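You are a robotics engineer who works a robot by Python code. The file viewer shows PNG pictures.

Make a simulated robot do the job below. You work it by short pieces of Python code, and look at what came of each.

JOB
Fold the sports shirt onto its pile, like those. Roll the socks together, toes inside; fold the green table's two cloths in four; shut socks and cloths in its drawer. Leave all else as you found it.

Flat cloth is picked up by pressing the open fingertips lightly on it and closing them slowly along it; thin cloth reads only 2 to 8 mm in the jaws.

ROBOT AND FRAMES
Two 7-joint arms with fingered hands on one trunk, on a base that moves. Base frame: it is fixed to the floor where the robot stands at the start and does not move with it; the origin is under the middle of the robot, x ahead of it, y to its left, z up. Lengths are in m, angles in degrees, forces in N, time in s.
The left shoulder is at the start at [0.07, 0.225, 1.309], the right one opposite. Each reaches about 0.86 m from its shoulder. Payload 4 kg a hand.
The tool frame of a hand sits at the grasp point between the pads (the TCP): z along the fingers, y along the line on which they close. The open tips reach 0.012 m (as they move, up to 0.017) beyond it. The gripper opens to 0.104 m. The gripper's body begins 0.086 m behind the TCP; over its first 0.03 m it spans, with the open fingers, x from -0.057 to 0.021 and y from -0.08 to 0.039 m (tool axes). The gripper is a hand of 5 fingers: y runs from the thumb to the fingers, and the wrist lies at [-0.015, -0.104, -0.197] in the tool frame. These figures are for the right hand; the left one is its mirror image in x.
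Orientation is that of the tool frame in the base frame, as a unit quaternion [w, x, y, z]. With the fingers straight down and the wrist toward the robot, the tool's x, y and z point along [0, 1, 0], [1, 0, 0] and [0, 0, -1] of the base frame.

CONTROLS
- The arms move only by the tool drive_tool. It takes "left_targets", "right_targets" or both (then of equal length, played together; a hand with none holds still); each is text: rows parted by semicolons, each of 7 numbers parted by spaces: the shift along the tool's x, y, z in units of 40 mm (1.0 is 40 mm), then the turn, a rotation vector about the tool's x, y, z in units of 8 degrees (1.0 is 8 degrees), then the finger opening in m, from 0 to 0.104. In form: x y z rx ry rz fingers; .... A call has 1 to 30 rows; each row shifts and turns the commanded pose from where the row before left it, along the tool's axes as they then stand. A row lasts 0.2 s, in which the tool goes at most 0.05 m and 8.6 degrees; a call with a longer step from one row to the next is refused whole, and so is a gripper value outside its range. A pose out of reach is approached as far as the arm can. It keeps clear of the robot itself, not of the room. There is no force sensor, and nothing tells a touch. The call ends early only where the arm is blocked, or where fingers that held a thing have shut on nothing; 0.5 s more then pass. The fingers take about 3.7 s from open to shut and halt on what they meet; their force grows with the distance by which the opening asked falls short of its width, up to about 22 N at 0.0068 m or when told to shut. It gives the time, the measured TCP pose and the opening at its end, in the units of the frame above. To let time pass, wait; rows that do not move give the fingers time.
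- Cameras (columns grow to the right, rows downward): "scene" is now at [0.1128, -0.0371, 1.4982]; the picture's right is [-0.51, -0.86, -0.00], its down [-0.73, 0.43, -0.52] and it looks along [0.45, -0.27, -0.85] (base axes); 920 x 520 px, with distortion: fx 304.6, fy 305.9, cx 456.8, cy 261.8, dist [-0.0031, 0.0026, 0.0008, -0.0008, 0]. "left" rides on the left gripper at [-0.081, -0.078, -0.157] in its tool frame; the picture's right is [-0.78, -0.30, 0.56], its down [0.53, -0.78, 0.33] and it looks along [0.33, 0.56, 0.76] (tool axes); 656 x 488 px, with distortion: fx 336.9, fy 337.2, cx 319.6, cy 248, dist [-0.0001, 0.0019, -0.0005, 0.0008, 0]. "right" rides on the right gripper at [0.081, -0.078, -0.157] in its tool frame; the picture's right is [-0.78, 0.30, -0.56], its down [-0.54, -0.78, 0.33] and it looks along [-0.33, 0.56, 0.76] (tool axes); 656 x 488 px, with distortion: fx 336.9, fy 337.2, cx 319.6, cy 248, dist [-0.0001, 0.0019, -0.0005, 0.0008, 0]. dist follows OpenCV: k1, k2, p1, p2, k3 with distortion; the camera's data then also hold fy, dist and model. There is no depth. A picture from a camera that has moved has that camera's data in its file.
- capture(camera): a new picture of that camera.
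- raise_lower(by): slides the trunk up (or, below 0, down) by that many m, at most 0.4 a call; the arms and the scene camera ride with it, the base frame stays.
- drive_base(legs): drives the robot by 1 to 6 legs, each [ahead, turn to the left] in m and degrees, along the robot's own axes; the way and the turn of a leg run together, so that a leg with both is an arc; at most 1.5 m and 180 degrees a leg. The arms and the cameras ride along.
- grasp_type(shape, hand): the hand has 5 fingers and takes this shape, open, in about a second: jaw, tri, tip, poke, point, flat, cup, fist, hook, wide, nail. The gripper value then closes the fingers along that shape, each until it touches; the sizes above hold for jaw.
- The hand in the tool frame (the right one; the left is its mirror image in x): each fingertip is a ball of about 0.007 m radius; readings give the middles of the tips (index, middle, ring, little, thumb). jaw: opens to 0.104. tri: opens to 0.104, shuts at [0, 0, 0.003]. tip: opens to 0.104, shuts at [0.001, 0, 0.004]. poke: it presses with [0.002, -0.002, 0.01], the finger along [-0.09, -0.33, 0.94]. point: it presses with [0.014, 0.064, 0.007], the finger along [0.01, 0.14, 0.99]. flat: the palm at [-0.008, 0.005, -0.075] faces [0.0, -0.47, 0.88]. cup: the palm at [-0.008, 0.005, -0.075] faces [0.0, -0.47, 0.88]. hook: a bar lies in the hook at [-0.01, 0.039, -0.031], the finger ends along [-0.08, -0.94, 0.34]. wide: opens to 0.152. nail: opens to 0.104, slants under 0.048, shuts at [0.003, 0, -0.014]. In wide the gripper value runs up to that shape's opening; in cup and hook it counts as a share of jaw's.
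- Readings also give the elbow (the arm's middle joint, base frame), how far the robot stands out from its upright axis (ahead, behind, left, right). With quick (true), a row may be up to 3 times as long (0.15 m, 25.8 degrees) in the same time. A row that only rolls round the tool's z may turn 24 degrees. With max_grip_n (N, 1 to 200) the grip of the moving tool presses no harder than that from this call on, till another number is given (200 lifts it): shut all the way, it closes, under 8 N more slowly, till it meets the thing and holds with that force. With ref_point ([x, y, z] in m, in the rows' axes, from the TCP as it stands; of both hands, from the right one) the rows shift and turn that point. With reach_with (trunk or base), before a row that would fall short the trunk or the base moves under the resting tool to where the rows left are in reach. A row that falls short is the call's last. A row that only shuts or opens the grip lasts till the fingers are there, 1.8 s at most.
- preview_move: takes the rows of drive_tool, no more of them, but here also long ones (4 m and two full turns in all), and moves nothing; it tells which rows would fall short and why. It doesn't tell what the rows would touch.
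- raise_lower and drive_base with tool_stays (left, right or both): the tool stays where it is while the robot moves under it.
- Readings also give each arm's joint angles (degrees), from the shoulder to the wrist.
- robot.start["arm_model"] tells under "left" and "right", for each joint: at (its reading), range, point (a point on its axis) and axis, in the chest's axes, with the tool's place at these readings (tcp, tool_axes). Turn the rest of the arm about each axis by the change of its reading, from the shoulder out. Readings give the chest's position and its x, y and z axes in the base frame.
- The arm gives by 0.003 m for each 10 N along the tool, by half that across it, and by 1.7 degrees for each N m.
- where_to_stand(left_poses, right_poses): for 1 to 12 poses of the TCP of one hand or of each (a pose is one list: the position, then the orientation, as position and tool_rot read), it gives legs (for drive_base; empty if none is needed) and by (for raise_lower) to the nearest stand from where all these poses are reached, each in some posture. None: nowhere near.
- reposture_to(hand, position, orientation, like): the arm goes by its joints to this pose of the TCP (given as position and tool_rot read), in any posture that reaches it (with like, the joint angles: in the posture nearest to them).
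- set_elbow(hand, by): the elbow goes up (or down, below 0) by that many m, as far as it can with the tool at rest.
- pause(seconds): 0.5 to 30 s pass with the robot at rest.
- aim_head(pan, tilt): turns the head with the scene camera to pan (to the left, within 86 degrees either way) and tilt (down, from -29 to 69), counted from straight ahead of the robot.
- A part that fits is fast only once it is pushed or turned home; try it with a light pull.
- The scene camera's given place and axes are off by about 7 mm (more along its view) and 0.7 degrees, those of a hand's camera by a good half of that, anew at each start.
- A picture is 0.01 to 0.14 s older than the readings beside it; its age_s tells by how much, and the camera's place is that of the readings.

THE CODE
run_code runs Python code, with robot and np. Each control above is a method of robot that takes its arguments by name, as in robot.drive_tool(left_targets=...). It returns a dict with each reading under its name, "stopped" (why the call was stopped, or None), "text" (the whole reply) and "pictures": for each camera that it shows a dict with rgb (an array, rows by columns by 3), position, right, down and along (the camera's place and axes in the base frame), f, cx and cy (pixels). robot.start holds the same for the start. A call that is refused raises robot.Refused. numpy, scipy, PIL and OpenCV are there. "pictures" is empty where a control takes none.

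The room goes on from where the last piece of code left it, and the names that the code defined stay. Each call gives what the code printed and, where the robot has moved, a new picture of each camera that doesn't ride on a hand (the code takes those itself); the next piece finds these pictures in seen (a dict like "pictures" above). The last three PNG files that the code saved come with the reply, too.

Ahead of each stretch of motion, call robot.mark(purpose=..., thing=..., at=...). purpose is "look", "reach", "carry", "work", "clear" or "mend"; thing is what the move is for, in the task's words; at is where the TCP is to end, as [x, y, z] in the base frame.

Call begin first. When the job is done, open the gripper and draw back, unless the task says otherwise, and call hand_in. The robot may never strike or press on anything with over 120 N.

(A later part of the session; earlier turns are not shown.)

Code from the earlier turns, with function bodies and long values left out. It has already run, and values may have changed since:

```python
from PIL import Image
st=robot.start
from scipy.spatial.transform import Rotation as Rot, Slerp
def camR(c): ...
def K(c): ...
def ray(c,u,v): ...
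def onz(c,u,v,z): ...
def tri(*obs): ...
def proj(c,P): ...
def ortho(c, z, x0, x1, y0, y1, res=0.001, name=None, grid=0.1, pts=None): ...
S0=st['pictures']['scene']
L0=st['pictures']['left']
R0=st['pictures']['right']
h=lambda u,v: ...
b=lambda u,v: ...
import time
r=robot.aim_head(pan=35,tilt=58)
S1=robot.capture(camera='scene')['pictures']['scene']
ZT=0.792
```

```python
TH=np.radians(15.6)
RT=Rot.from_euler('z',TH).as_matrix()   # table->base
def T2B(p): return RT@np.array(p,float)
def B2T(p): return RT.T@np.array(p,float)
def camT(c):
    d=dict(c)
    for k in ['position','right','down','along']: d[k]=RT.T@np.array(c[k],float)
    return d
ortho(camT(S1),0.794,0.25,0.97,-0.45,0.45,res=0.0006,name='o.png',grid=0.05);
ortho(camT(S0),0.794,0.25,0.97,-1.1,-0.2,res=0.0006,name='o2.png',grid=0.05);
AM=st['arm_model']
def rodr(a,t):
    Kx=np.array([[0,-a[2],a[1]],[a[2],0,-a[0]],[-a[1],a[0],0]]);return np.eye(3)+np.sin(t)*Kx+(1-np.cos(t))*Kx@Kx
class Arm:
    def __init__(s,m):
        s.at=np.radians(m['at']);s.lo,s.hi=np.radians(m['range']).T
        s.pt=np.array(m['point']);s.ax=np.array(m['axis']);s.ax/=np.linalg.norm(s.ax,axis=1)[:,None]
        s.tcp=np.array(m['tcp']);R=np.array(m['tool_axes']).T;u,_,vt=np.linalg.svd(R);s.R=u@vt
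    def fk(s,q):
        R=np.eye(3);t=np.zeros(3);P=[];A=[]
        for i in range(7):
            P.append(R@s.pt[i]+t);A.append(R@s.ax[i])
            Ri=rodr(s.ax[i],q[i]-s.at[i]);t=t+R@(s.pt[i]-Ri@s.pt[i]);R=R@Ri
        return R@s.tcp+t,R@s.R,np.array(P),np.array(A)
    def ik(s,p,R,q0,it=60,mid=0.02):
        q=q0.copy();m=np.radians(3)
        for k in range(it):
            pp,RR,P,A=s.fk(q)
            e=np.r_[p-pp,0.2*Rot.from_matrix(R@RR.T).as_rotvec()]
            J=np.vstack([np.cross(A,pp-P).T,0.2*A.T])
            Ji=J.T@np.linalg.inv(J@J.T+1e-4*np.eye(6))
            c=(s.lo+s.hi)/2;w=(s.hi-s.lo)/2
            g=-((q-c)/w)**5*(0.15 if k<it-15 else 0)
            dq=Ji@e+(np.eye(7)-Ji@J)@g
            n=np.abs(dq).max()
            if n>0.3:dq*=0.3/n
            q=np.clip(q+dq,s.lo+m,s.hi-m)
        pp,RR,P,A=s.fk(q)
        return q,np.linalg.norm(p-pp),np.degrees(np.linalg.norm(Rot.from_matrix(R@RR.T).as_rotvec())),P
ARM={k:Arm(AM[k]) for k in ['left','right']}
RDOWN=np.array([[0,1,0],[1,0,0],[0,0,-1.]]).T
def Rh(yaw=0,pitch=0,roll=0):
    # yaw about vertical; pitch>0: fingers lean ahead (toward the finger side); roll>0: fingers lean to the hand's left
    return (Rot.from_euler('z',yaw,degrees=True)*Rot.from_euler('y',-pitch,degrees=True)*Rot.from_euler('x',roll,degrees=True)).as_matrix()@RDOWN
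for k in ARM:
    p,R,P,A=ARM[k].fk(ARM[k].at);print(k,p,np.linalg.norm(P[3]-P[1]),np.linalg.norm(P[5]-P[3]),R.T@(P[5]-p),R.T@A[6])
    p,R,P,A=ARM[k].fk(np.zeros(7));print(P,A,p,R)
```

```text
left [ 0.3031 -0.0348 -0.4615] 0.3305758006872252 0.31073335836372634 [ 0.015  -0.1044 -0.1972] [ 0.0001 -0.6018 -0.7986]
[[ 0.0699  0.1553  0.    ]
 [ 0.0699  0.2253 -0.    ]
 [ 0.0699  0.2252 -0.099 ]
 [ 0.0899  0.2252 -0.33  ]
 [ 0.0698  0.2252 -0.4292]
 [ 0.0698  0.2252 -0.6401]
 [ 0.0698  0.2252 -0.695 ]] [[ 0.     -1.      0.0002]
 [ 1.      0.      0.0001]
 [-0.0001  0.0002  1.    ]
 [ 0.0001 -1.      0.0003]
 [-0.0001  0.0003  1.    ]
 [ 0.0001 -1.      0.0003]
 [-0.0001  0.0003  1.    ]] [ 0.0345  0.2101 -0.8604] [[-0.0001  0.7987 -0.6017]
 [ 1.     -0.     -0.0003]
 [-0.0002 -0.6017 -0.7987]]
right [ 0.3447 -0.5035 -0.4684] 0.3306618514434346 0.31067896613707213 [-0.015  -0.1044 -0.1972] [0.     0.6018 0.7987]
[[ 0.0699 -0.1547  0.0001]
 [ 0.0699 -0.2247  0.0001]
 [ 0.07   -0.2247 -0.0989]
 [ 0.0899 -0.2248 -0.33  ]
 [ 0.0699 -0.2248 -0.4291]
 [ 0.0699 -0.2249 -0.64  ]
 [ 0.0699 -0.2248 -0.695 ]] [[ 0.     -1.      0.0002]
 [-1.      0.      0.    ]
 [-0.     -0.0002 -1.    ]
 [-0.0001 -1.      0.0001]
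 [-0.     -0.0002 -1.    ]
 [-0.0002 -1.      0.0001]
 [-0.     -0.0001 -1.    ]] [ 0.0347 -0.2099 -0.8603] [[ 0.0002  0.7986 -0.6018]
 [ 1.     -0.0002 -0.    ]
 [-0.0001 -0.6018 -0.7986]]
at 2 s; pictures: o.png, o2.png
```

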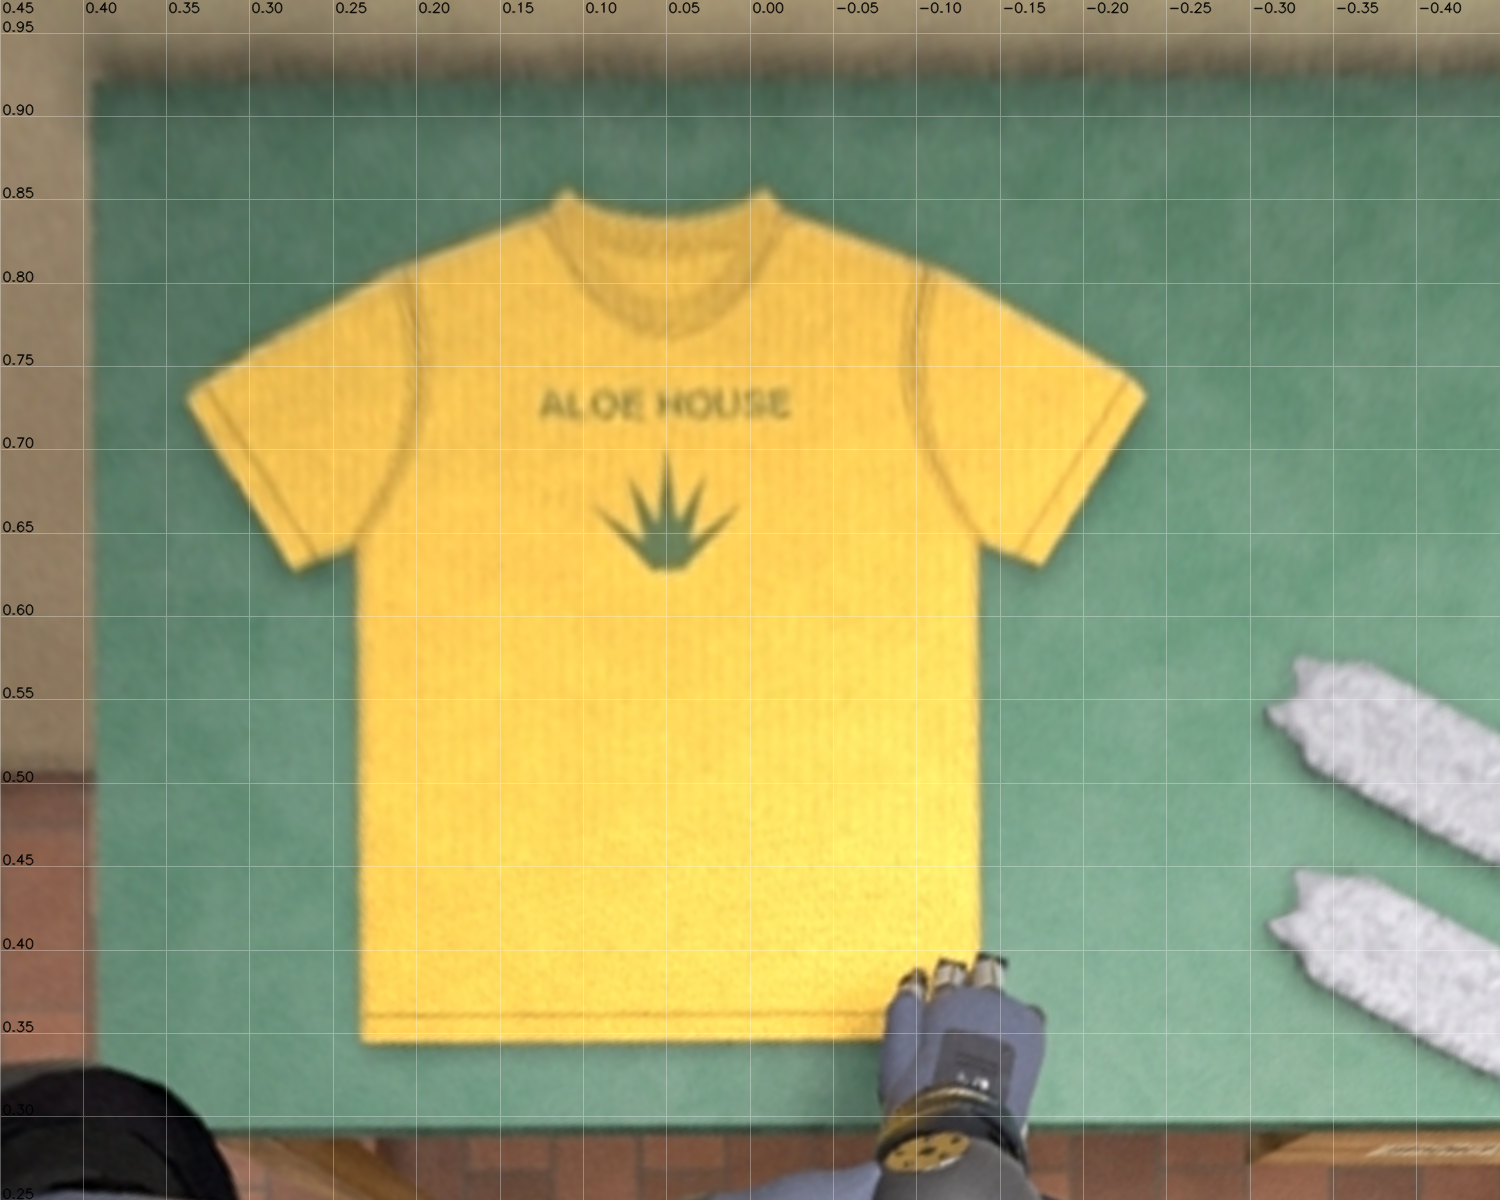

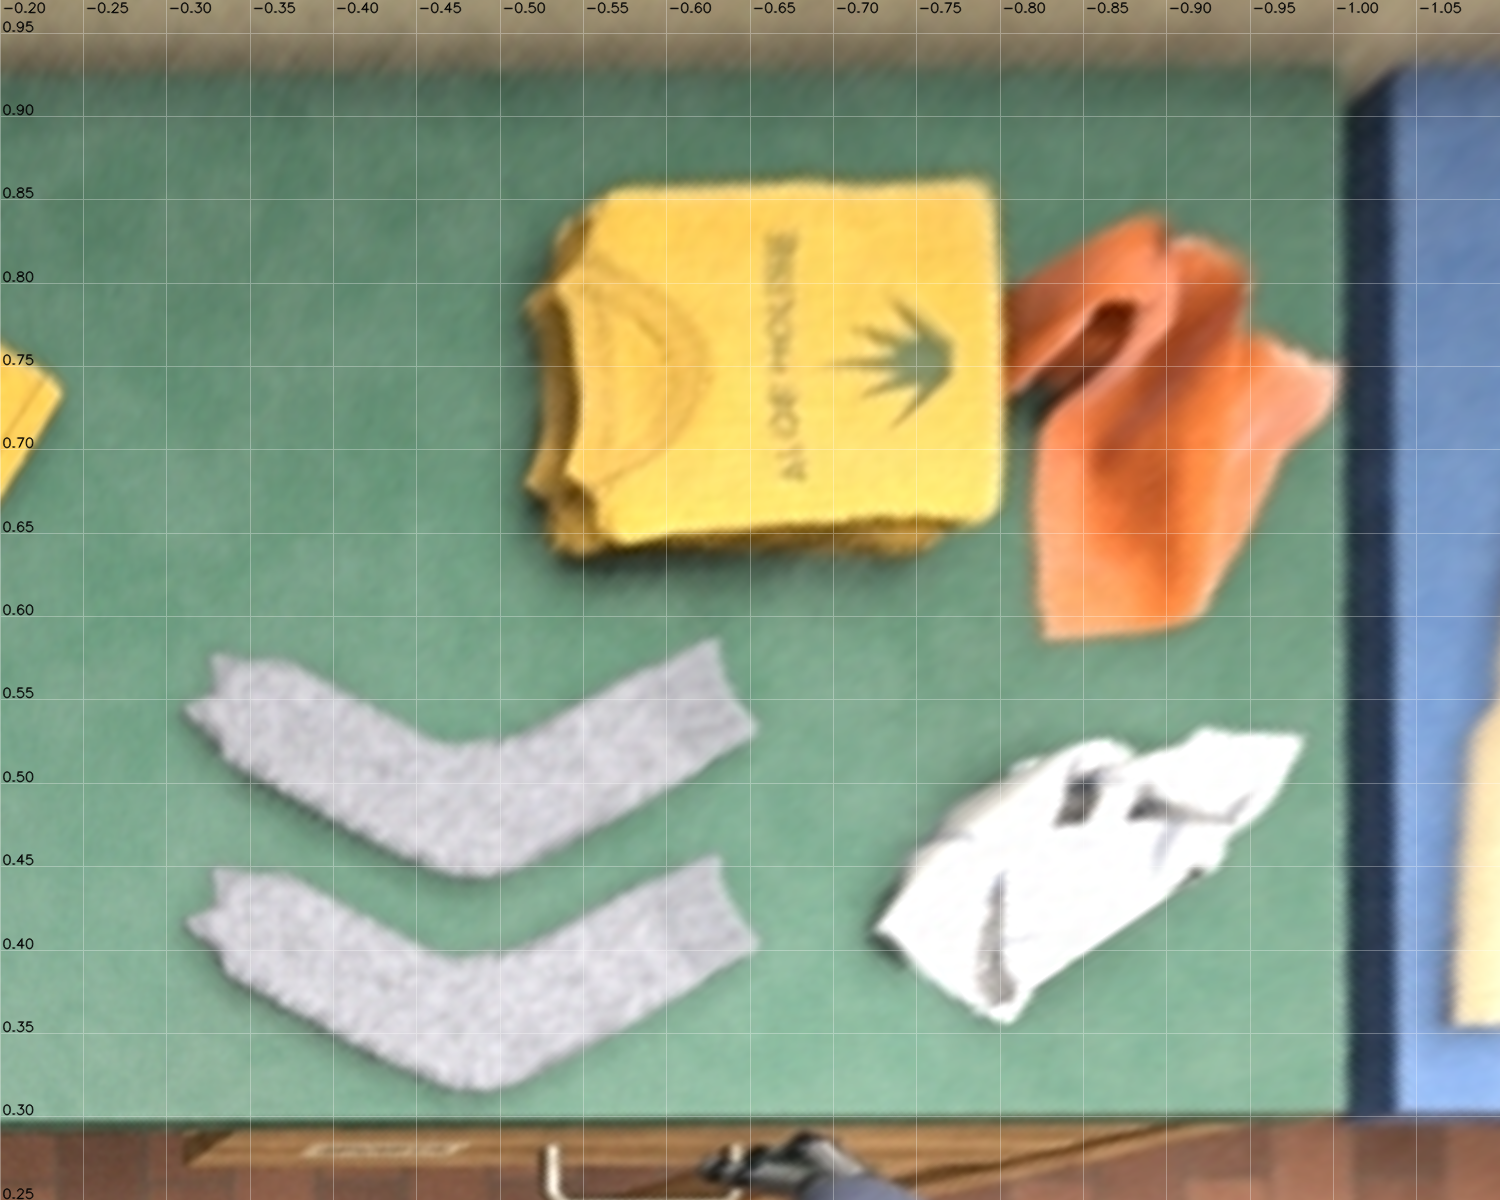

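```python
from scipy.interpolate import PchipInterpolator
LAST=dict(r)
CMD={}
def q2R(q): return Rot.from_quat([q[1],q[2],q[3],q[0]]).as_matrix()
def R2q(R): x,y,z,w=Rot.from_matrix(R).as_quat(); return [float(w),float(x),float(y),float(z)]
def R2e(R):
    a=Rot.from_matrix(R@RDOWN.T).as_euler('ZYX',degrees=True);return np.array([a[0],-a[1],a[2]])
def meas(k,r=None):
    r=r or LAST
    return np.r_[B2T(r[k+'_position']),R2e(RT.T@q2R(r[k+'_tool_rot'])),r[k+'_gripper_width']]
def stand(r=None):
    r=r or LAST
    c=B2T(r['chest position']);ax=RT.T@np.array(r['chest axes'][0]);return np.r_[c,np.degrees(np.arctan2(ax[1],ax[0]))]
def sync(k=None):
    for kk in ([k] if k else ['left','right']):
        g=CMD[kk][6] if kk in CMD else 0.104
        CMD[kk]=meas(kk);CMD[kk][6]=g
def show(r=None):
    r=r or LAST
    print('t',r['t'],'stopped',r['stopped'],'stand',stand(r),'out',r['stands out'])
    for k in ['left','right']:
        print(' ',k,np.round(meas(k,r),4),'err',np.round(meas(k,r)[:3]-CMD[k][:3],4),'q',r[k+'_joint angles'],'elb',np.round(B2T(r[k+'_elbow']),3))
def took(r,resync=False):
    global LAST
    LAST=r
    if resync: sync()
    show(r); return r
sync()
def plan(left=None,right=None,v=0.2,w=35.,n=None,start=None,ease=True,gv=0.028):
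    # waypoints [u,v,z,yaw,pitch,roll,open] in the table frame -> sampled poses per 0.2 s
    W={}
    for k,wp in (('left',left),('right',right)):
        if wp is not None:
            s0=(start or CMD)[k]
            W[k]=np.vstack([s0]+[np.array(x,float) for x in wp])
    m=len(next(iter(W.values())))
    T=np.zeros(m-1)
    for k,a in W.items():
        assert len(a)==m
        for i in range(m-1):
            ang=np.degrees(np.linalg.norm(Rot.from_matrix(Rh(*a[i,3:6]).T@Rh(*a[i+1,3:6])).as_rotvec()))
            T[i]=max(T[i],np.linalg.norm(a[i+1,:3]-a[i,:3])/v,ang/w,abs(a[i+1,6]-a[i,6])/gv if gv else 0,0.02)
    t=np.r_[0,np.cumsum(T)]
    N=n or max(1,int(np.ceil(t[-1]/0.2))+(2 if ease and t[-1]>0.3 else 0))
    while True:
        if ease and N>=4:
            sp=np.ones(N);sp[0]=sp[-1]=0.35;sp[1]=sp[-2]=0.75
        else: sp=np.ones(N)
        s=np.cumsum(sp)/sp.sum()*t[-1]
        out={k:PchipInterpolator(t,a)(np.minimum(s,t[-1])) for k,a in W.items()}
        ok=True
        for k in out:
            rr=rows(W[k][0],out[k])
            if np.linalg.norm(rr[:,:3],axis=1).max()*0.04>0.049 or np.linalg.norm(rr[:,3:6],axis=1).max()*8>8.5: ok=False
        if ok: return out
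        N+=1
def rows(p0,P):
    p=np.array(p0[:3]);R=Rh(*p0[3:6]);o=[]
    for x in P:
        R2=Rh(*x[3:6]);o.append(np.r_[R.T@(x[:3]-p)/0.04,np.degrees(Rot.from_matrix(R.T@R2).as_rotvec())/8,x[6]]);p=x[:3];R=R2
    return np.array(o)
def txt(rr): return '; '.join(' '.join('%.5f'%x for x in row[:6])+' %.4f'%max(row[6],0) for row in rr)
def play(P,quiet=False,**kw):
    global LAST
    N=len(next(iter(P.values())));nc=int(np.ceil(N/30));cut=np.linspace(0,N,nc+1).round().astype(int)
    for a,b_ in zip(cut[:-1],cut[1:]):
        args={k+'_targets':txt(rows(CMD[k],P[k][a:b_])) for k in P}
        r=robot.drive_tool(**args,**kw);LAST=r
        for k in P: CMD[k]=P[k][b_-1].copy()
        if r['stopped']:
            print('STOPPED',r['text'][:600]);show(r);sync();return r
    if not quiet: show(r)
    return r
def prev(P):
    N=len(next(iter(P.values())));idx=np.unique(np.linspace(0,N-1,min(N,30)).round().astype(int))
    r=robot.preview_move(**{k+'_targets':txt(rows(CMD[k],P[k][idx])) for k in P});print(r['text'][:700]);return r
def go(left=None,right=None,kw={},quiet=False,**a): return play(plan(left,right,**a),quiet=quiet,**kw)
def mark(purpose,thing,at): robot.mark(purpose=purpose,thing=thing,at=[round(float(x),3) for x in T2B(at[:3])])
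def cap(k='scene'): return camT(robot.capture(camera=k)['pictures'][k])
def save(c,name,s=2,box=None):
    im=c['rgb'] if box is None else c['rgb'][box[1]:box[3],box[0]:box[2]]
    Image.fromarray(im).resize((int(im.shape[1]*s),int(im.shape[0]*s)),Image.LANCZOS).save(name)
def chk(k,poses,stnd,q0=None,pr=True):
    Rc=Rot.from_euler('z',stnd[3],degrees=True).as_matrix();q=np.radians(q0 if q0 is not None else LAST[k+'_joint angles'])
    res=[]
    for x in poses:
        x=np.array(x,float)
        q,e,ea,P=ARM[k].ik(Rc.T@(x[:3]-np.array(stnd[:3])),Rc.T@Rh(*x[3:6]),q)
        res.append((e,ea,q))
        if pr: print(k,x[:6],'err %.3f %.1f'%(e,ea),'d %.3f'%np.linalg.norm(P[5]-P[1]),np.degrees(q).round(),'elb',(Rc@P[3]+stnd[:3]).round(2))
    return res
show()
sA=[0.07,0,1.21,0]
chk('left',[[0.79,0.21,0.806,0,0,0],[0.79,0.2,1.33,0,50,0],[0.55,0.19,1.03,0,20,0],[0.32,0.19,0.82,0,0,0]],sA);
chk('right',[[0.79,-0.11,0.806,0,0,0],[0.79,-0.12,1.33,0,50,0],[0.55,-0.13,1.03,0,20,0],[0.32,-0.13,0.82,0,0,0]],sA);
S0t,S1t,L0t,R0t=map(camT,(S0,S1,L0,R0))
print('rear wall',onz(S0t,*h(1620,485),0),onz(S0t,*h(1775,117),0))
print('legs',onz(S0t,*h(1075,560),0),onz(L0t,*h(745,945),0))
print('base',[onz(L0t,*h(1100,775),z) for z in (0.15,0.3)])
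print('chest',[onz(S1t,*h(985,858),z) for z in (1.3,1.2,1.0,0.8)])
```

```text
t 1.8 stopped None stand [  0.      -0.0003   1.3087 -15.6   ] out [0.42, 0.27, 0.32, 0.59]
  left [  0.2826  -0.1154   0.8471 -15.681    0.0001  -0.162    0.1036] err [0. 0. 0.] q [-2.9, 7.7, -62.9, 114.0, -31.6, -87.5, 59.4] elb [0.127 0.226 0.979]
  right [  0.1966  -0.578    0.84   -15.6     -0.       0.       0.1037] err [0. 0. 0.] q [-48.9, 63.9, 14.9, 101.9, 54.9, -23.0, 10.7] elb [-0.163 -0.499  1.202]
left [0.79  0.21  0.806 0.    0.    0.   ] err 0.000 0.0 d 0.584 [ 48.  17. -36.  56.  24. -57.  22.] elb [0.39 0.31 1.01]
left [ 0.79  0.2   1.33  0.   50.    0.  ] err 0.000 0.0 d 0.463 [ 74.  26. -32.  95.  15. -69.  33.] elb [0.43 0.36 1.14]
left [ 0.55  0.19  1.03  0.   20.    0.  ] err 0.006 0.9 d 0.252 [ 41.  52. -44. 141.  21. -91.  62.] elb [0.29 0.48 1.06]
left [0.32 0.19 0.82 0.   0.   0.  ] err 0.068 9.3 d 0.252 [ -5.  62. -62. 141. -17. -82.  79.] elb [0.13 0.51 1.04]
right [ 0.79  -0.11   0.806  0.     0.     0.   ] err 0.000 0.0 d 0.592 [ 51.   8. -43.  52.  17. -59.  32.] elb [ 0.4  -0.26  1.01]
right [ 0.79 -0.12  1.33  0.   50.    0.  ] err 0.000 0.0 d 0.472 [ 78.  19. -40.  93.   9. -73.  40.] elb [ 0.45 -0.32  1.16]
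right [ 0.55 -0.13  1.03  0.   20.    0.  ] err 0.000 0.0 d 0.259 [  52.   41.  -57.  140.   16. -101.   68.] elb [ 0.35 -0.43  1.06]
right [ 0.32 -0.13  0.82  0.    0.    0.  ] err 0.041 6.1 d 0.252 [ -1.  45. -67. 141. -21. -94.  71.] elb [ 0.14 -0.44  0.96]
rear wall [-0.6961 -2.3052  0.    ] [-0.6661 -5.2981  0.    ]
legs [ 0.3336 -0.9555  0.    ] [0.3229 0.3409 0.    ]
base [array([ 0.2116, -0.1637,  0.15  ]), array([ 0.2071, -0.1653,  0.3   ])]
chest [array([ 0.1349, -0.0049,  1.3   ]), array([ 0.1438, -0.0126,  1.2   ]), array([ 0.1615, -0.0281,  1.    ]), array([ 0.1793, -0.0436,  0.8   ])]
at 2 s; pictures: none, as the robot has not moved
```

```python
mark('reach','sports shirt',[0.38,-0.035,0.847])
took(robot.drive_base(legs=[[0.08,15.6]]),True)
took(robot.aim_head(pan=0,tilt=55),True)
S=cap();ortho(S,0.794,0.25,0.97,-0.45,0.45,res=0.0007,name='o.png',grid=0.05);
print(LAST['text'])
```

```text
t 3.5 stopped None stand [ 0.0787 -0.0107  1.3087  0.1124] out [0.42, 0.27, 0.32, 0.59]
  left [ 0.3814 -0.0449  0.8473 -0.0041 -0.022  -0.1605  0.1036] err [0. 0. 0.] q [-3.0, 7.8, -62.9, 114.1, -31.6, -87.6, 59.4] elb [0.139 0.241 0.979]
  right [ 0.424  -0.5134  0.8402  0.0873 -0.1605  0.0221  0.1037] err [0. 0. 0.] q [-49.0, 63.8, 15.0, 101.9, 54.9, -23.1, 10.7] elb [ 0.055 -0.535  1.202]
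t 4.9 stopped None stand [ 0.0779 -0.0111  1.3087  0.1305] out [0.42, 0.27, 0.32, 0.59]
  left [ 0.3808 -0.0451  0.8475  0.0873 -0.      0.      0.1036] err [0. 0. 0.] q [-3.0, 7.8, -62.9, 114.1, -31.6, -87.6, 59.4] elb [0.139 0.241 0.979]
  right [ 0.4237 -0.5137  0.8403  0.2478 -0.      0.      0.1037] err [0. 0. 0.] q [-49.0, 63.8, 15.0, 101.9, 54.9, -23.1, 10.7] elb [ 0.055 -0.535  1.202]
t: 4.9
left_position: [0.3789, 0.059, 0.8475]
left_tool_rot: [0.0, 0.604, 0.797, 0.0]
left_gripper_width: 0.1036
left_shape: jaw
left_fingertips: [[-0.0055, 0.0583, 0.0023], [0.0112, 0.0587, 0.0037], [0.0276, 0.0597, 0.0], [0.0422, 0.0571, -0.0188], [0.0001, -0.0591, 0.0018]]
left_joint angles: [-3.0, 7.8, -62.9, 114.1, -31.6, -87.6, 59.4]
left_elbow: [0.0691, 0.27, 0.979]
right_position: [0.5462, -0.3808, 0.8403]
right_tool_rot: [0.0, 0.603, 0.798, 0.0]
right_gripper_width: 0.1037
right_shape: jaw
right_fingertips: [[0.0062, 0.0578, 0.0028], [-0.011, 0.0592, 0.0041], [-0.0284, 0.0593, -0.001], [-0.043, 0.057, -0.0192], [-0.0001, -0.0582, 0.002]]
right_joint angles: [-49.0, 63.8, 15.0, 101.9, 54.9, -23.1, 10.7]
right_elbow: [0.197, -0.5, 1.202]
trunk travel left (down, up): [-0.804, 0.136]
robot x, y, heading: [0.0791, 0.0126, 15.5]
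stands out: [0.42, 0.27, 0.32, 0.59]
chest position: [0.078, 0.0103, 1.3087]
chest axes: [[0.9625, 0.2711, -0.0001], [-0.2711, 0.9625, 0.0002], [0.0001, -0.0002, 1.0]]
head pan, tilt: [0.1, 55.0]
at 5 s; pictures: scene, o.png
```

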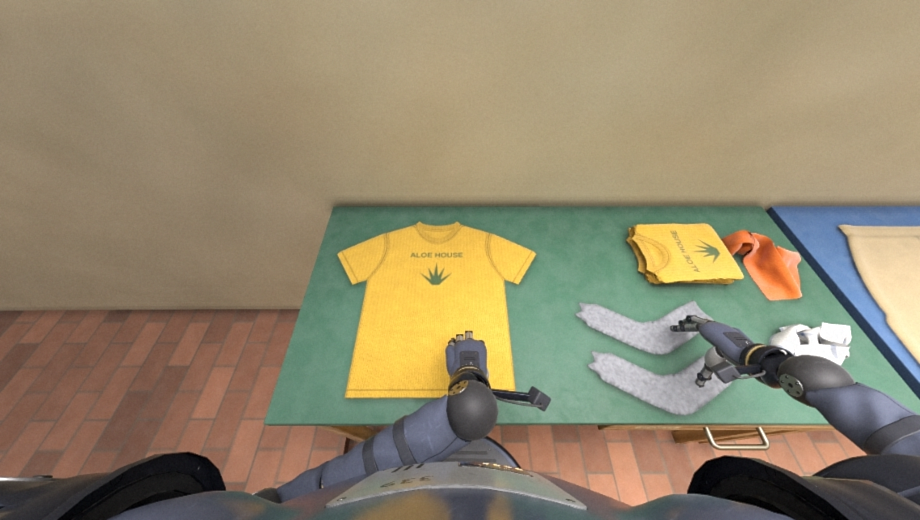

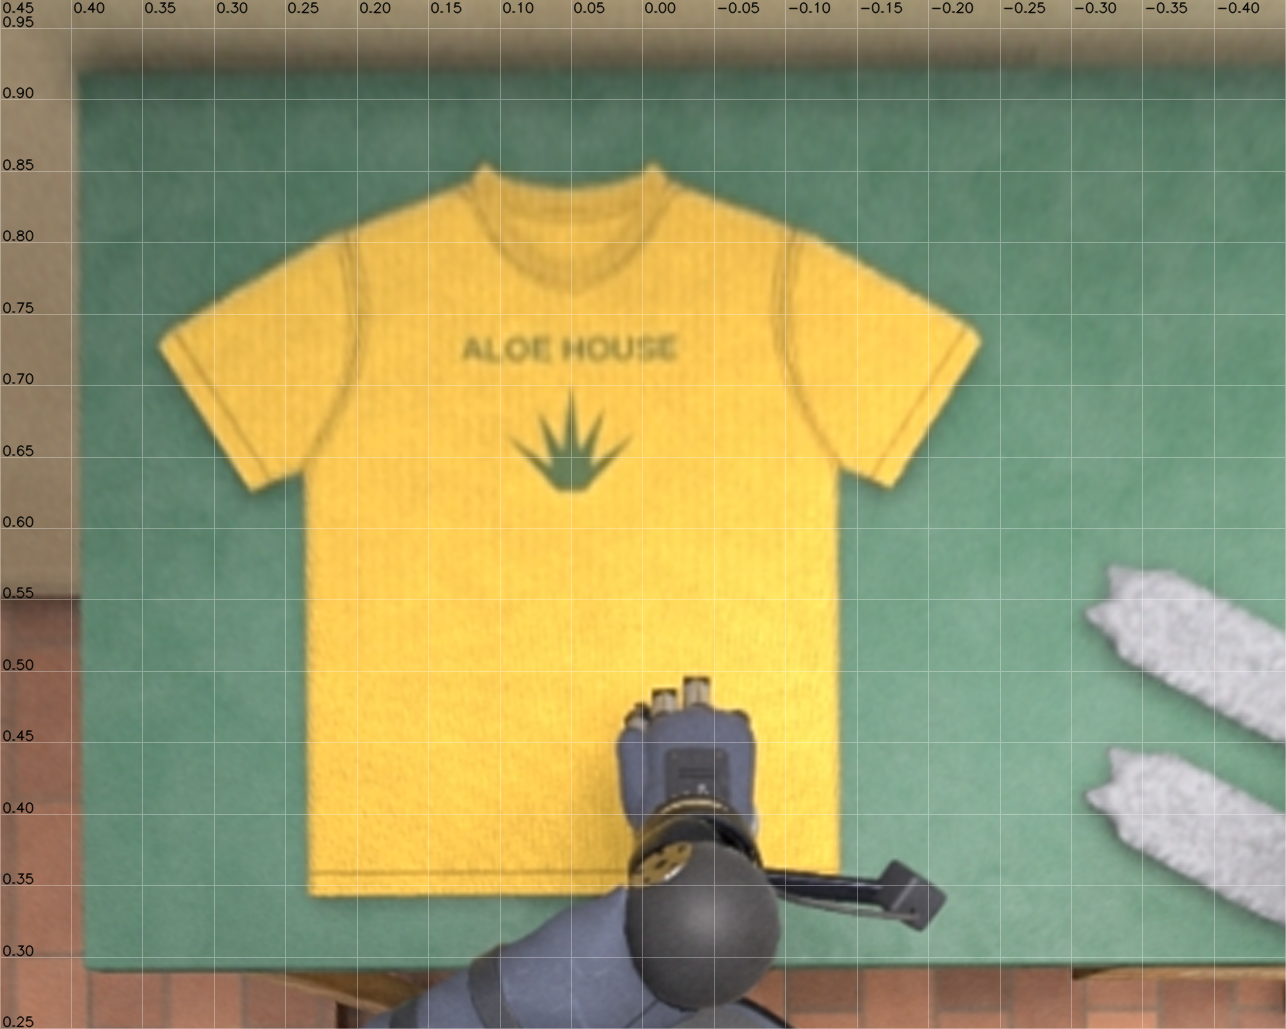

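```python
Lc0=cap('left');Rc0=cap('right');S2=S
P=plan(left=[[0.6,0.1,0.89,0,0,0,0.075],[0.785,0.205,0.835,0,0,0,0.046]],right=[[0.62,-0.27,0.89,0,0,0,0.075],[0.785,-0.105,0.835,0,0,0,0.046]])
print(len(P['left']));prev(P)
save(Rc0,'r.png')
```

```text
16
every row is in reach
left fingertips at the last pose, as now bent (base frame): [[0.759, 0.418, 0.832], [0.755, 0.435, 0.831], [0.751, 0.452, 0.835], [0.745, 0.465, 0.854], [0.644, 0.393, 0.833]]
right fingertips at the last pose, as now bent (base frame): [[0.839, 0.131, 0.832], [0.845, 0.115, 0.831], [0.849, 0.098, 0.835], [0.851, 0.083, 0.854], [0.728, 0.094, 0.833]]
at 5 s; pictures: scene, r.png
```

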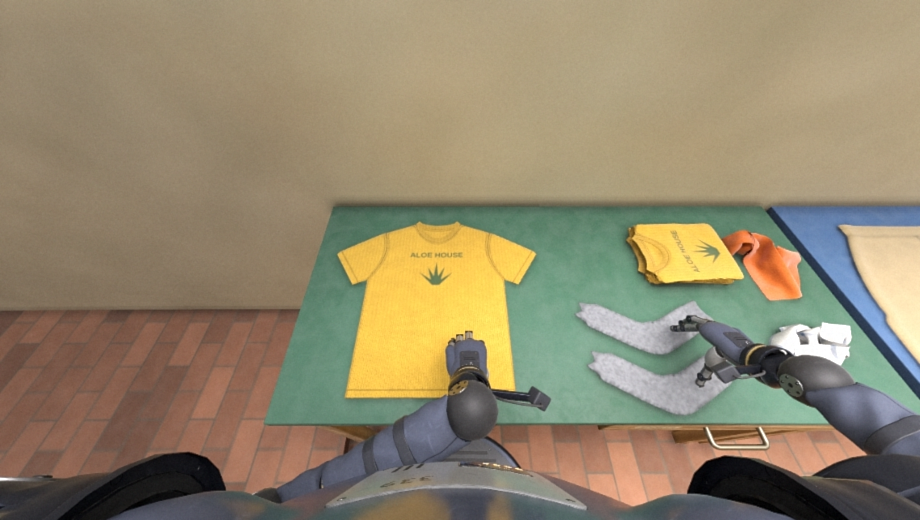

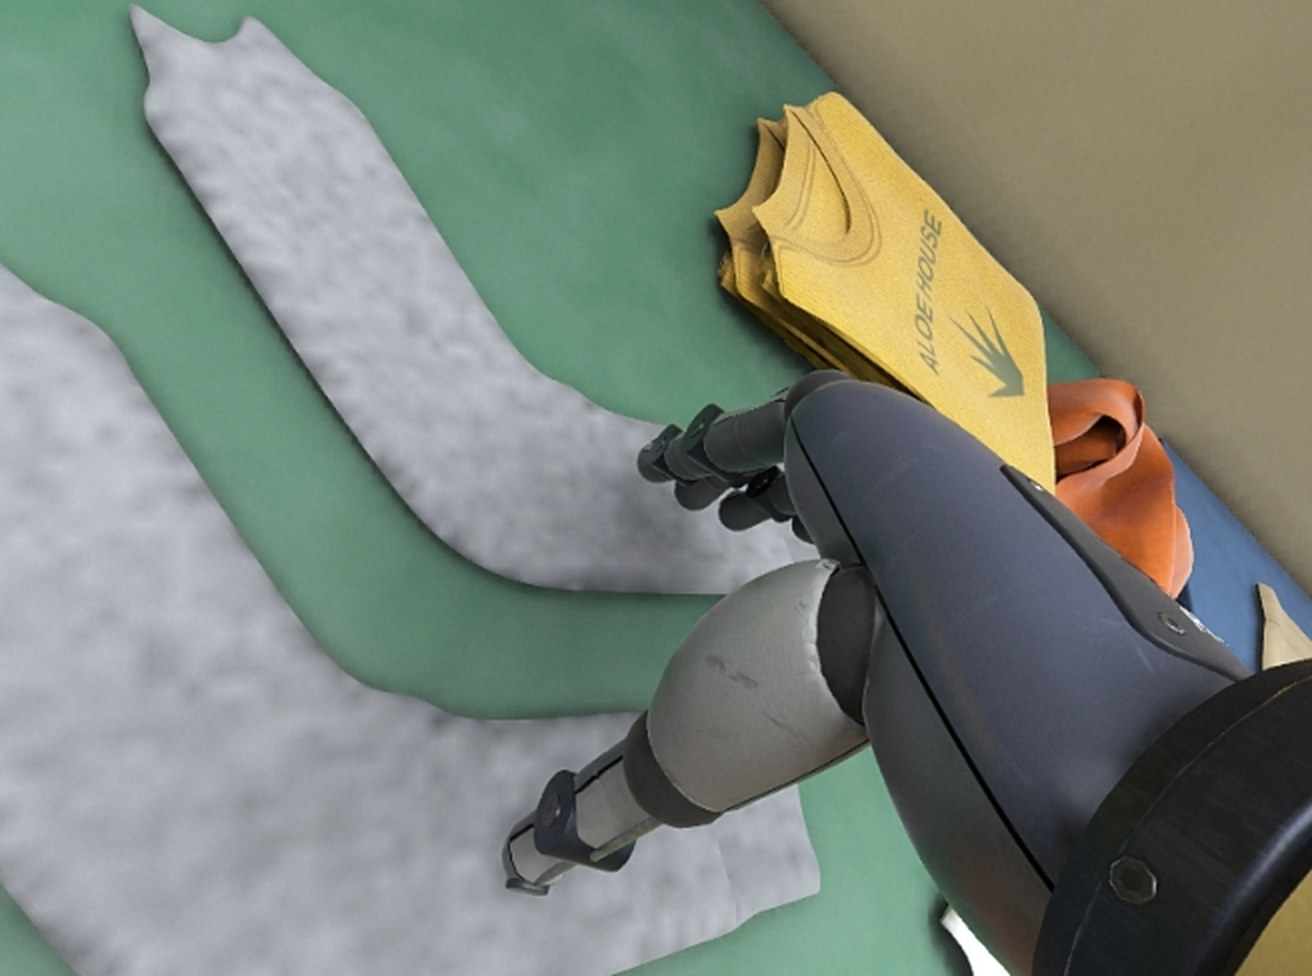

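```python
mark('reach','sports shirt',[0.785,-0.105,0.835])
t0=time.time();play(P);print(time.time()-t0)
print(LAST['left_fingertips'],LAST['right_fingertips'])
Lc=cap('left');Rc=cap('right');save(Lc,'l.png');save(Rc,'r.png')
```

```text
t 8.7 stopped None stand [ 0.0778 -0.0108  1.3091  0.1305] out [0.77, 0.27, 0.36, 0.31]
  left [ 0.7851  0.2054  0.8346 -0.004  -0.      0.      0.0442] err [ 0.0001  0.0004 -0.0004] q [43.1, 13.3, -32.0, 47.9, 19.8, -47.7, 17.8] elb [0.38  0.28  1.084]
  right [ 0.7853 -0.1052  0.8361  0.2478 -0.      0.      0.0456] err [ 0.0003 -0.0002  0.0011] q [45.3, 0.6, -33.8, 42.6, 6.8, -49.4, 29.0] elb [ 0.394 -0.227  1.089]
3.236384868621826
[[-0.0058, 0.0296, 0.0039], [0.0107, 0.0293, 0.0041], [0.0265, 0.0311, 0.0], [0.0429, 0.0331, -0.012], [-0.0006, -0.0305, 0.0036]] [[0.0059, 0.0303, 0.0043], [-0.0111, 0.0298, 0.0041], [-0.0271, 0.0306, 0.0005], [-0.0439, 0.0331, -0.0118], [-0.0004, -0.0314, 0.0032]]
at 9 s; pictures: scene, l.png, r.png
```

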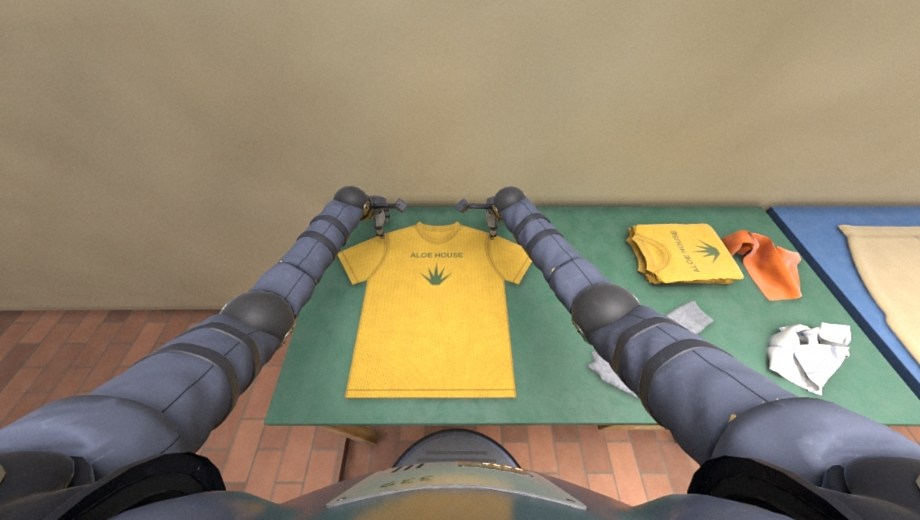

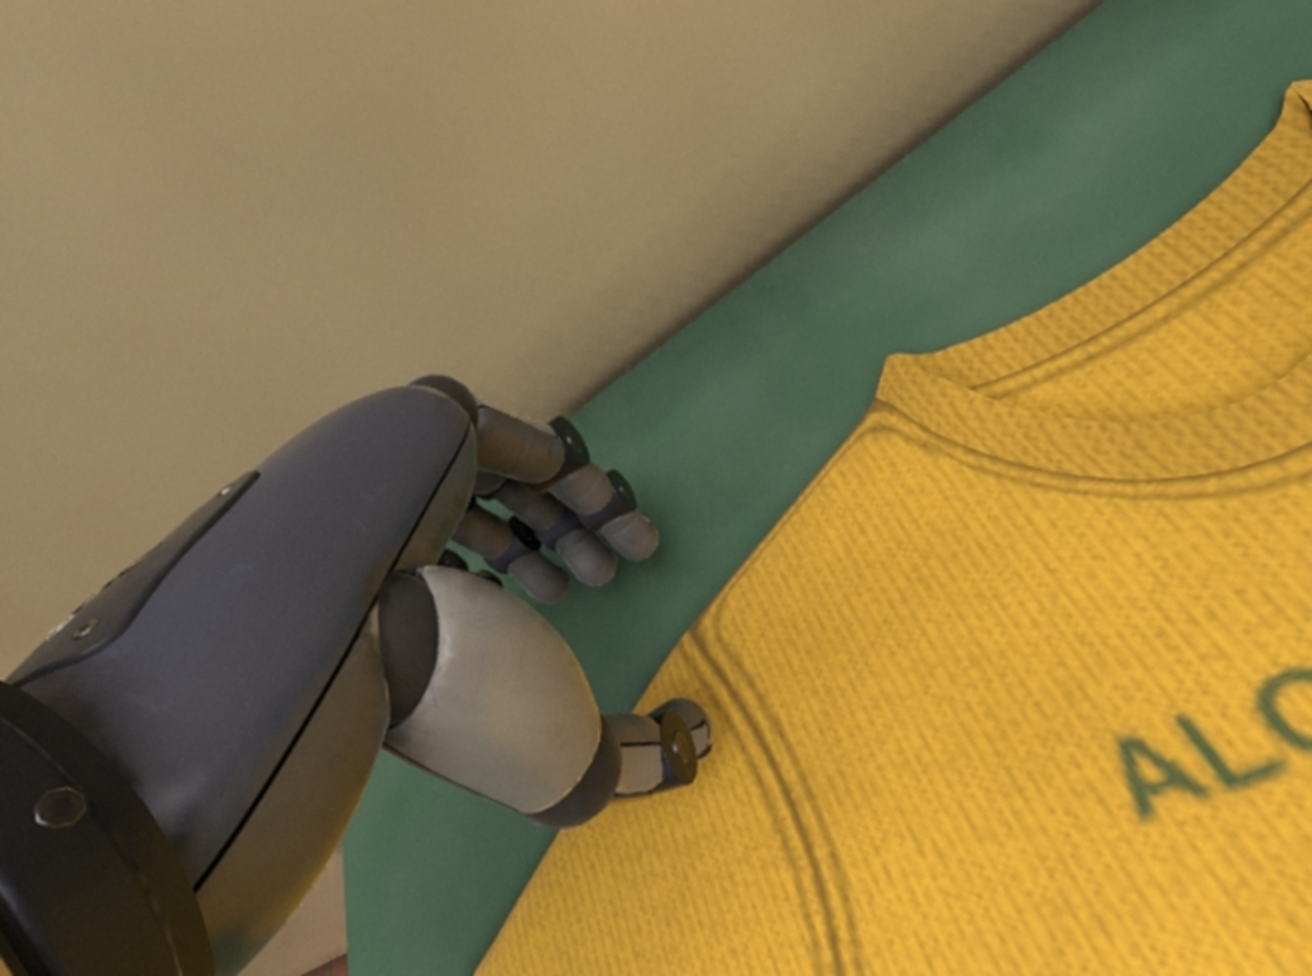

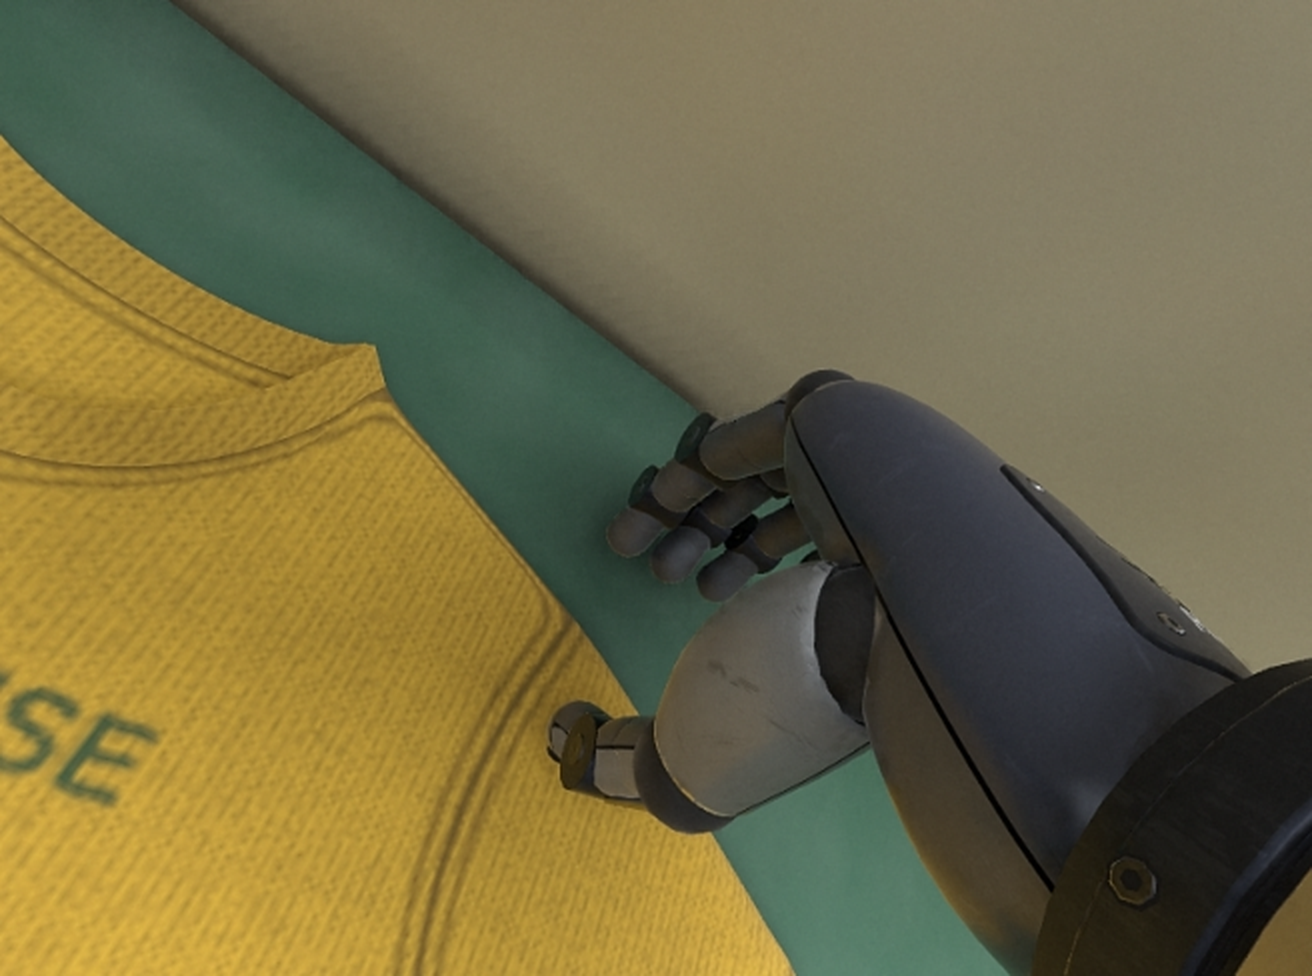

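```python
def tips(k,r=None):
    r=r or LAST;m=meas(k,r);return m[:3]+np.array(r[k+'_fingertips'])@Rh(*m[3:6]).T
print(proj(Lc,tips('left'))*2+.5);print(proj(Rc,tips('right'))*2+.5)
print('collar R tip',tri((Lc,*h(1296,83)),(Rc,*h(374,346))))
print('collar R tip',tri((Lc,*h(1296,83)),(Rc,*h(374,346)),(S2,458.5,222)))
print([onz(Lc,*h(695,628),z) for z in (0.79,0.795)],[onz(Rc,*h(572,615),z) for z in (0.79,0.795)])
a=ortho(Lc,0.794,0.65,0.95,-0.15,0.3,res=0.0005,grid=0.05);b_=ortho(Rc,0.794,0.65,0.95,-0.15,0.3,res=0.0005,grid=0.05)
Image.fromarray(np.vstack([a,b_])).save('o.png')
```

```text
[[635.2389 531.0394]
 [595.3077 559.0474]
 [548.8026 575.8496]
 [484.4722 586.9192]
 [686.6967 727.6355]]
[[640.4321 527.5054]
 [682.0207 556.5061]
 [727.1327 576.6637]
 [793.1507 586.8626]
 [591.5359 729.7894]]
collar R tip (array([ 0.8365, -0.005 ,  0.801 ]), [0.0002, 0.0002])
collar R tip (array([ 0.8393, -0.0081,  0.801 ]), [0.0031, 0.0039, 0.0067])
[array([0.7951, 0.2101, 0.79  ]), array([0.7929, 0.208 , 0.795 ])] [array([ 0.7978, -0.1057,  0.79  ]), array([ 0.7956, -0.1037,  0.795 ])]
at 9 s; pictures: o.png
```

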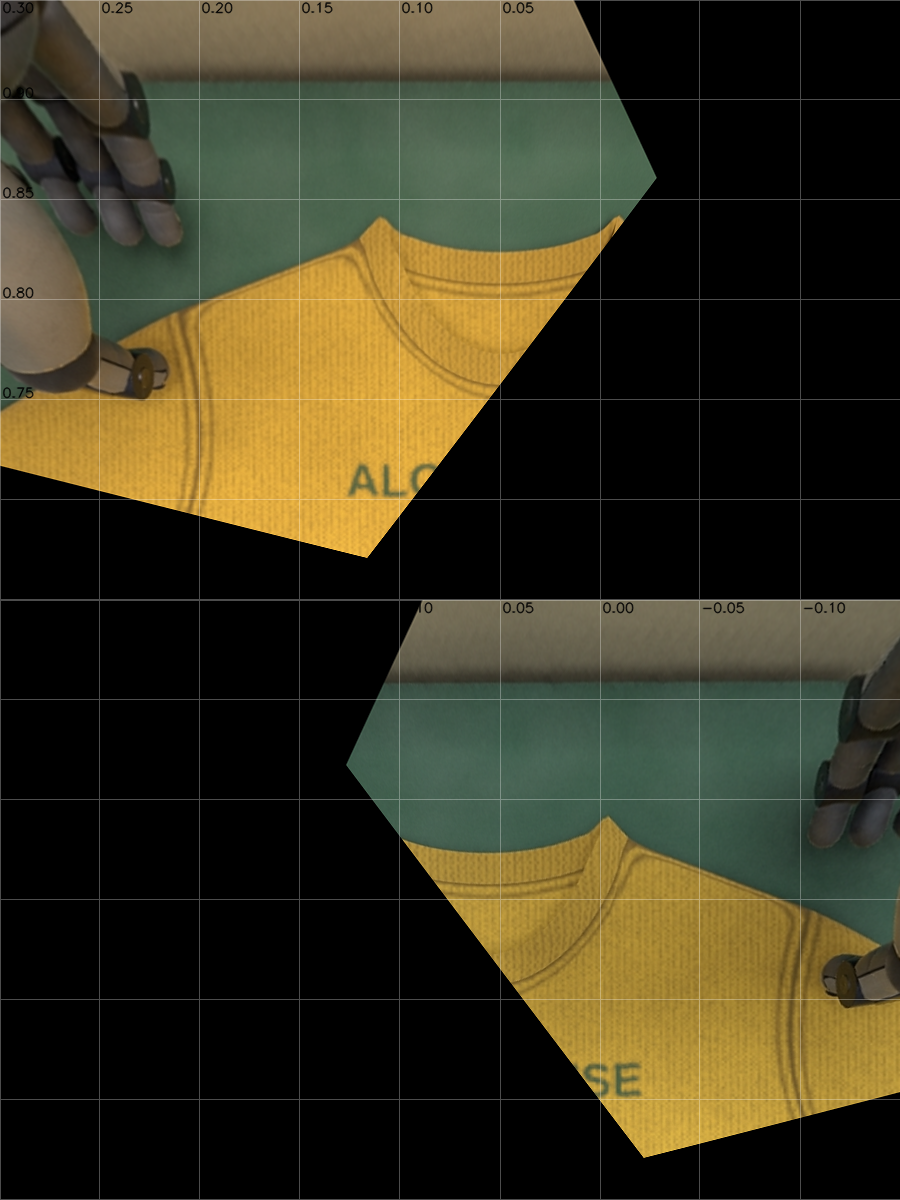

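```python
mark('reach','sports shirt',[0.77,-0.1,0.805])
go(left=[[0.77,0.20,0.812,0,0,0,0.046]],right=[[0.77,-0.10,0.812,0,0,0,0.046]],v=0.06)
print(LAST['left_fingertips'],LAST['right_fingertips'])
for z in (0.807,0.803):
    go(left=[[0.77,0.20,z,0,0,0,0.046]],right=[[0.77,-0.10,z,0,0,0,0.046]],v=0.03)
    print(LAST['left_fingertips'],LAST['right_fingertips'])
    if min(meas(k)[2]-z for k in ('left','right'))>0.0015: break
Lc=cap('left');Rc=cap('right');save(Lc,'l.png');save(Rc,'r.png')
```

```text
t 10.2 stopped None stand [ 0.0776 -0.0109  1.3092  0.1305] out [0.76, 0.27, 0.36, 0.31]
  left [ 0.7707  0.2001  0.8131 -0.004  -0.      0.      0.0454] err [0.0007 0.0001 0.0011] q [40.2, 13.1, -32.3, 49.0, 18.0, -46.0, 19.6] elb [0.369 0.279 1.073]
  right [ 0.7706 -0.1001  0.813   0.2477  0.0223  0.1605  0.0456] err [ 0.0006 -0.0001  0.001 ] q [42.6, 0.4, -34.4, 43.1, 4.8, -47.5, 31.0] elb [ 0.384 -0.225  1.077]
[[-0.0057, 0.0299, 0.0039], [0.0111, 0.03, 0.0044], [0.0265, 0.0311, 0.0], [0.0429, 0.0331, -0.012], [-0.0006, -0.0305, 0.0036]] [[0.0059, 0.0303, 0.0043], [-0.0111, 0.0298, 0.0041], [-0.0271, 0.0306, 0.0005], [-0.0439, 0.0331, -0.0118], [-0.0004, -0.0314, 0.0032]]
t 10.8 stopped None stand [ 0.0759 -0.0109  1.3093  0.129 ] out [0.76, 0.27, 0.36, 0.31]
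  left [ 0.7703  0.1996  0.8124 -0.004   0.1605 -0.022   0.0461] err [ 0.0003 -0.0004  0.0054] q [40.4, 12.9, -32.2, 48.2, 18.1, -45.6, 19.4] elb [0.37  0.278 1.073]
  right [ 0.7707 -0.0999  0.813   0.2477  0.0223  0.1605  0.0449] err [0.0007 0.0001 0.006 ] q [43.0, 0.1, -34.3, 41.9, 4.9, -47.0, 30.8] elb [ 0.386 -0.224  1.079]
[[-0.0057, 0.0299, 0.0039], [0.0111, 0.03, 0.0044], [0.0265, 0.0311, 0.0], [0.0429, 0.0331, -0.012], [0.0011, -0.03, 0.0011]] [[0.0059, 0.0303, 0.0043], [-0.0111, 0.0298, 0.0041], [-0.0271, 0.0306, 0.0005], [-0.0439, 0.0331, -0.0118], [0.0001, -0.0304, 0.0026]]
at 11 s; pictures: scene, l.png, r.png
```

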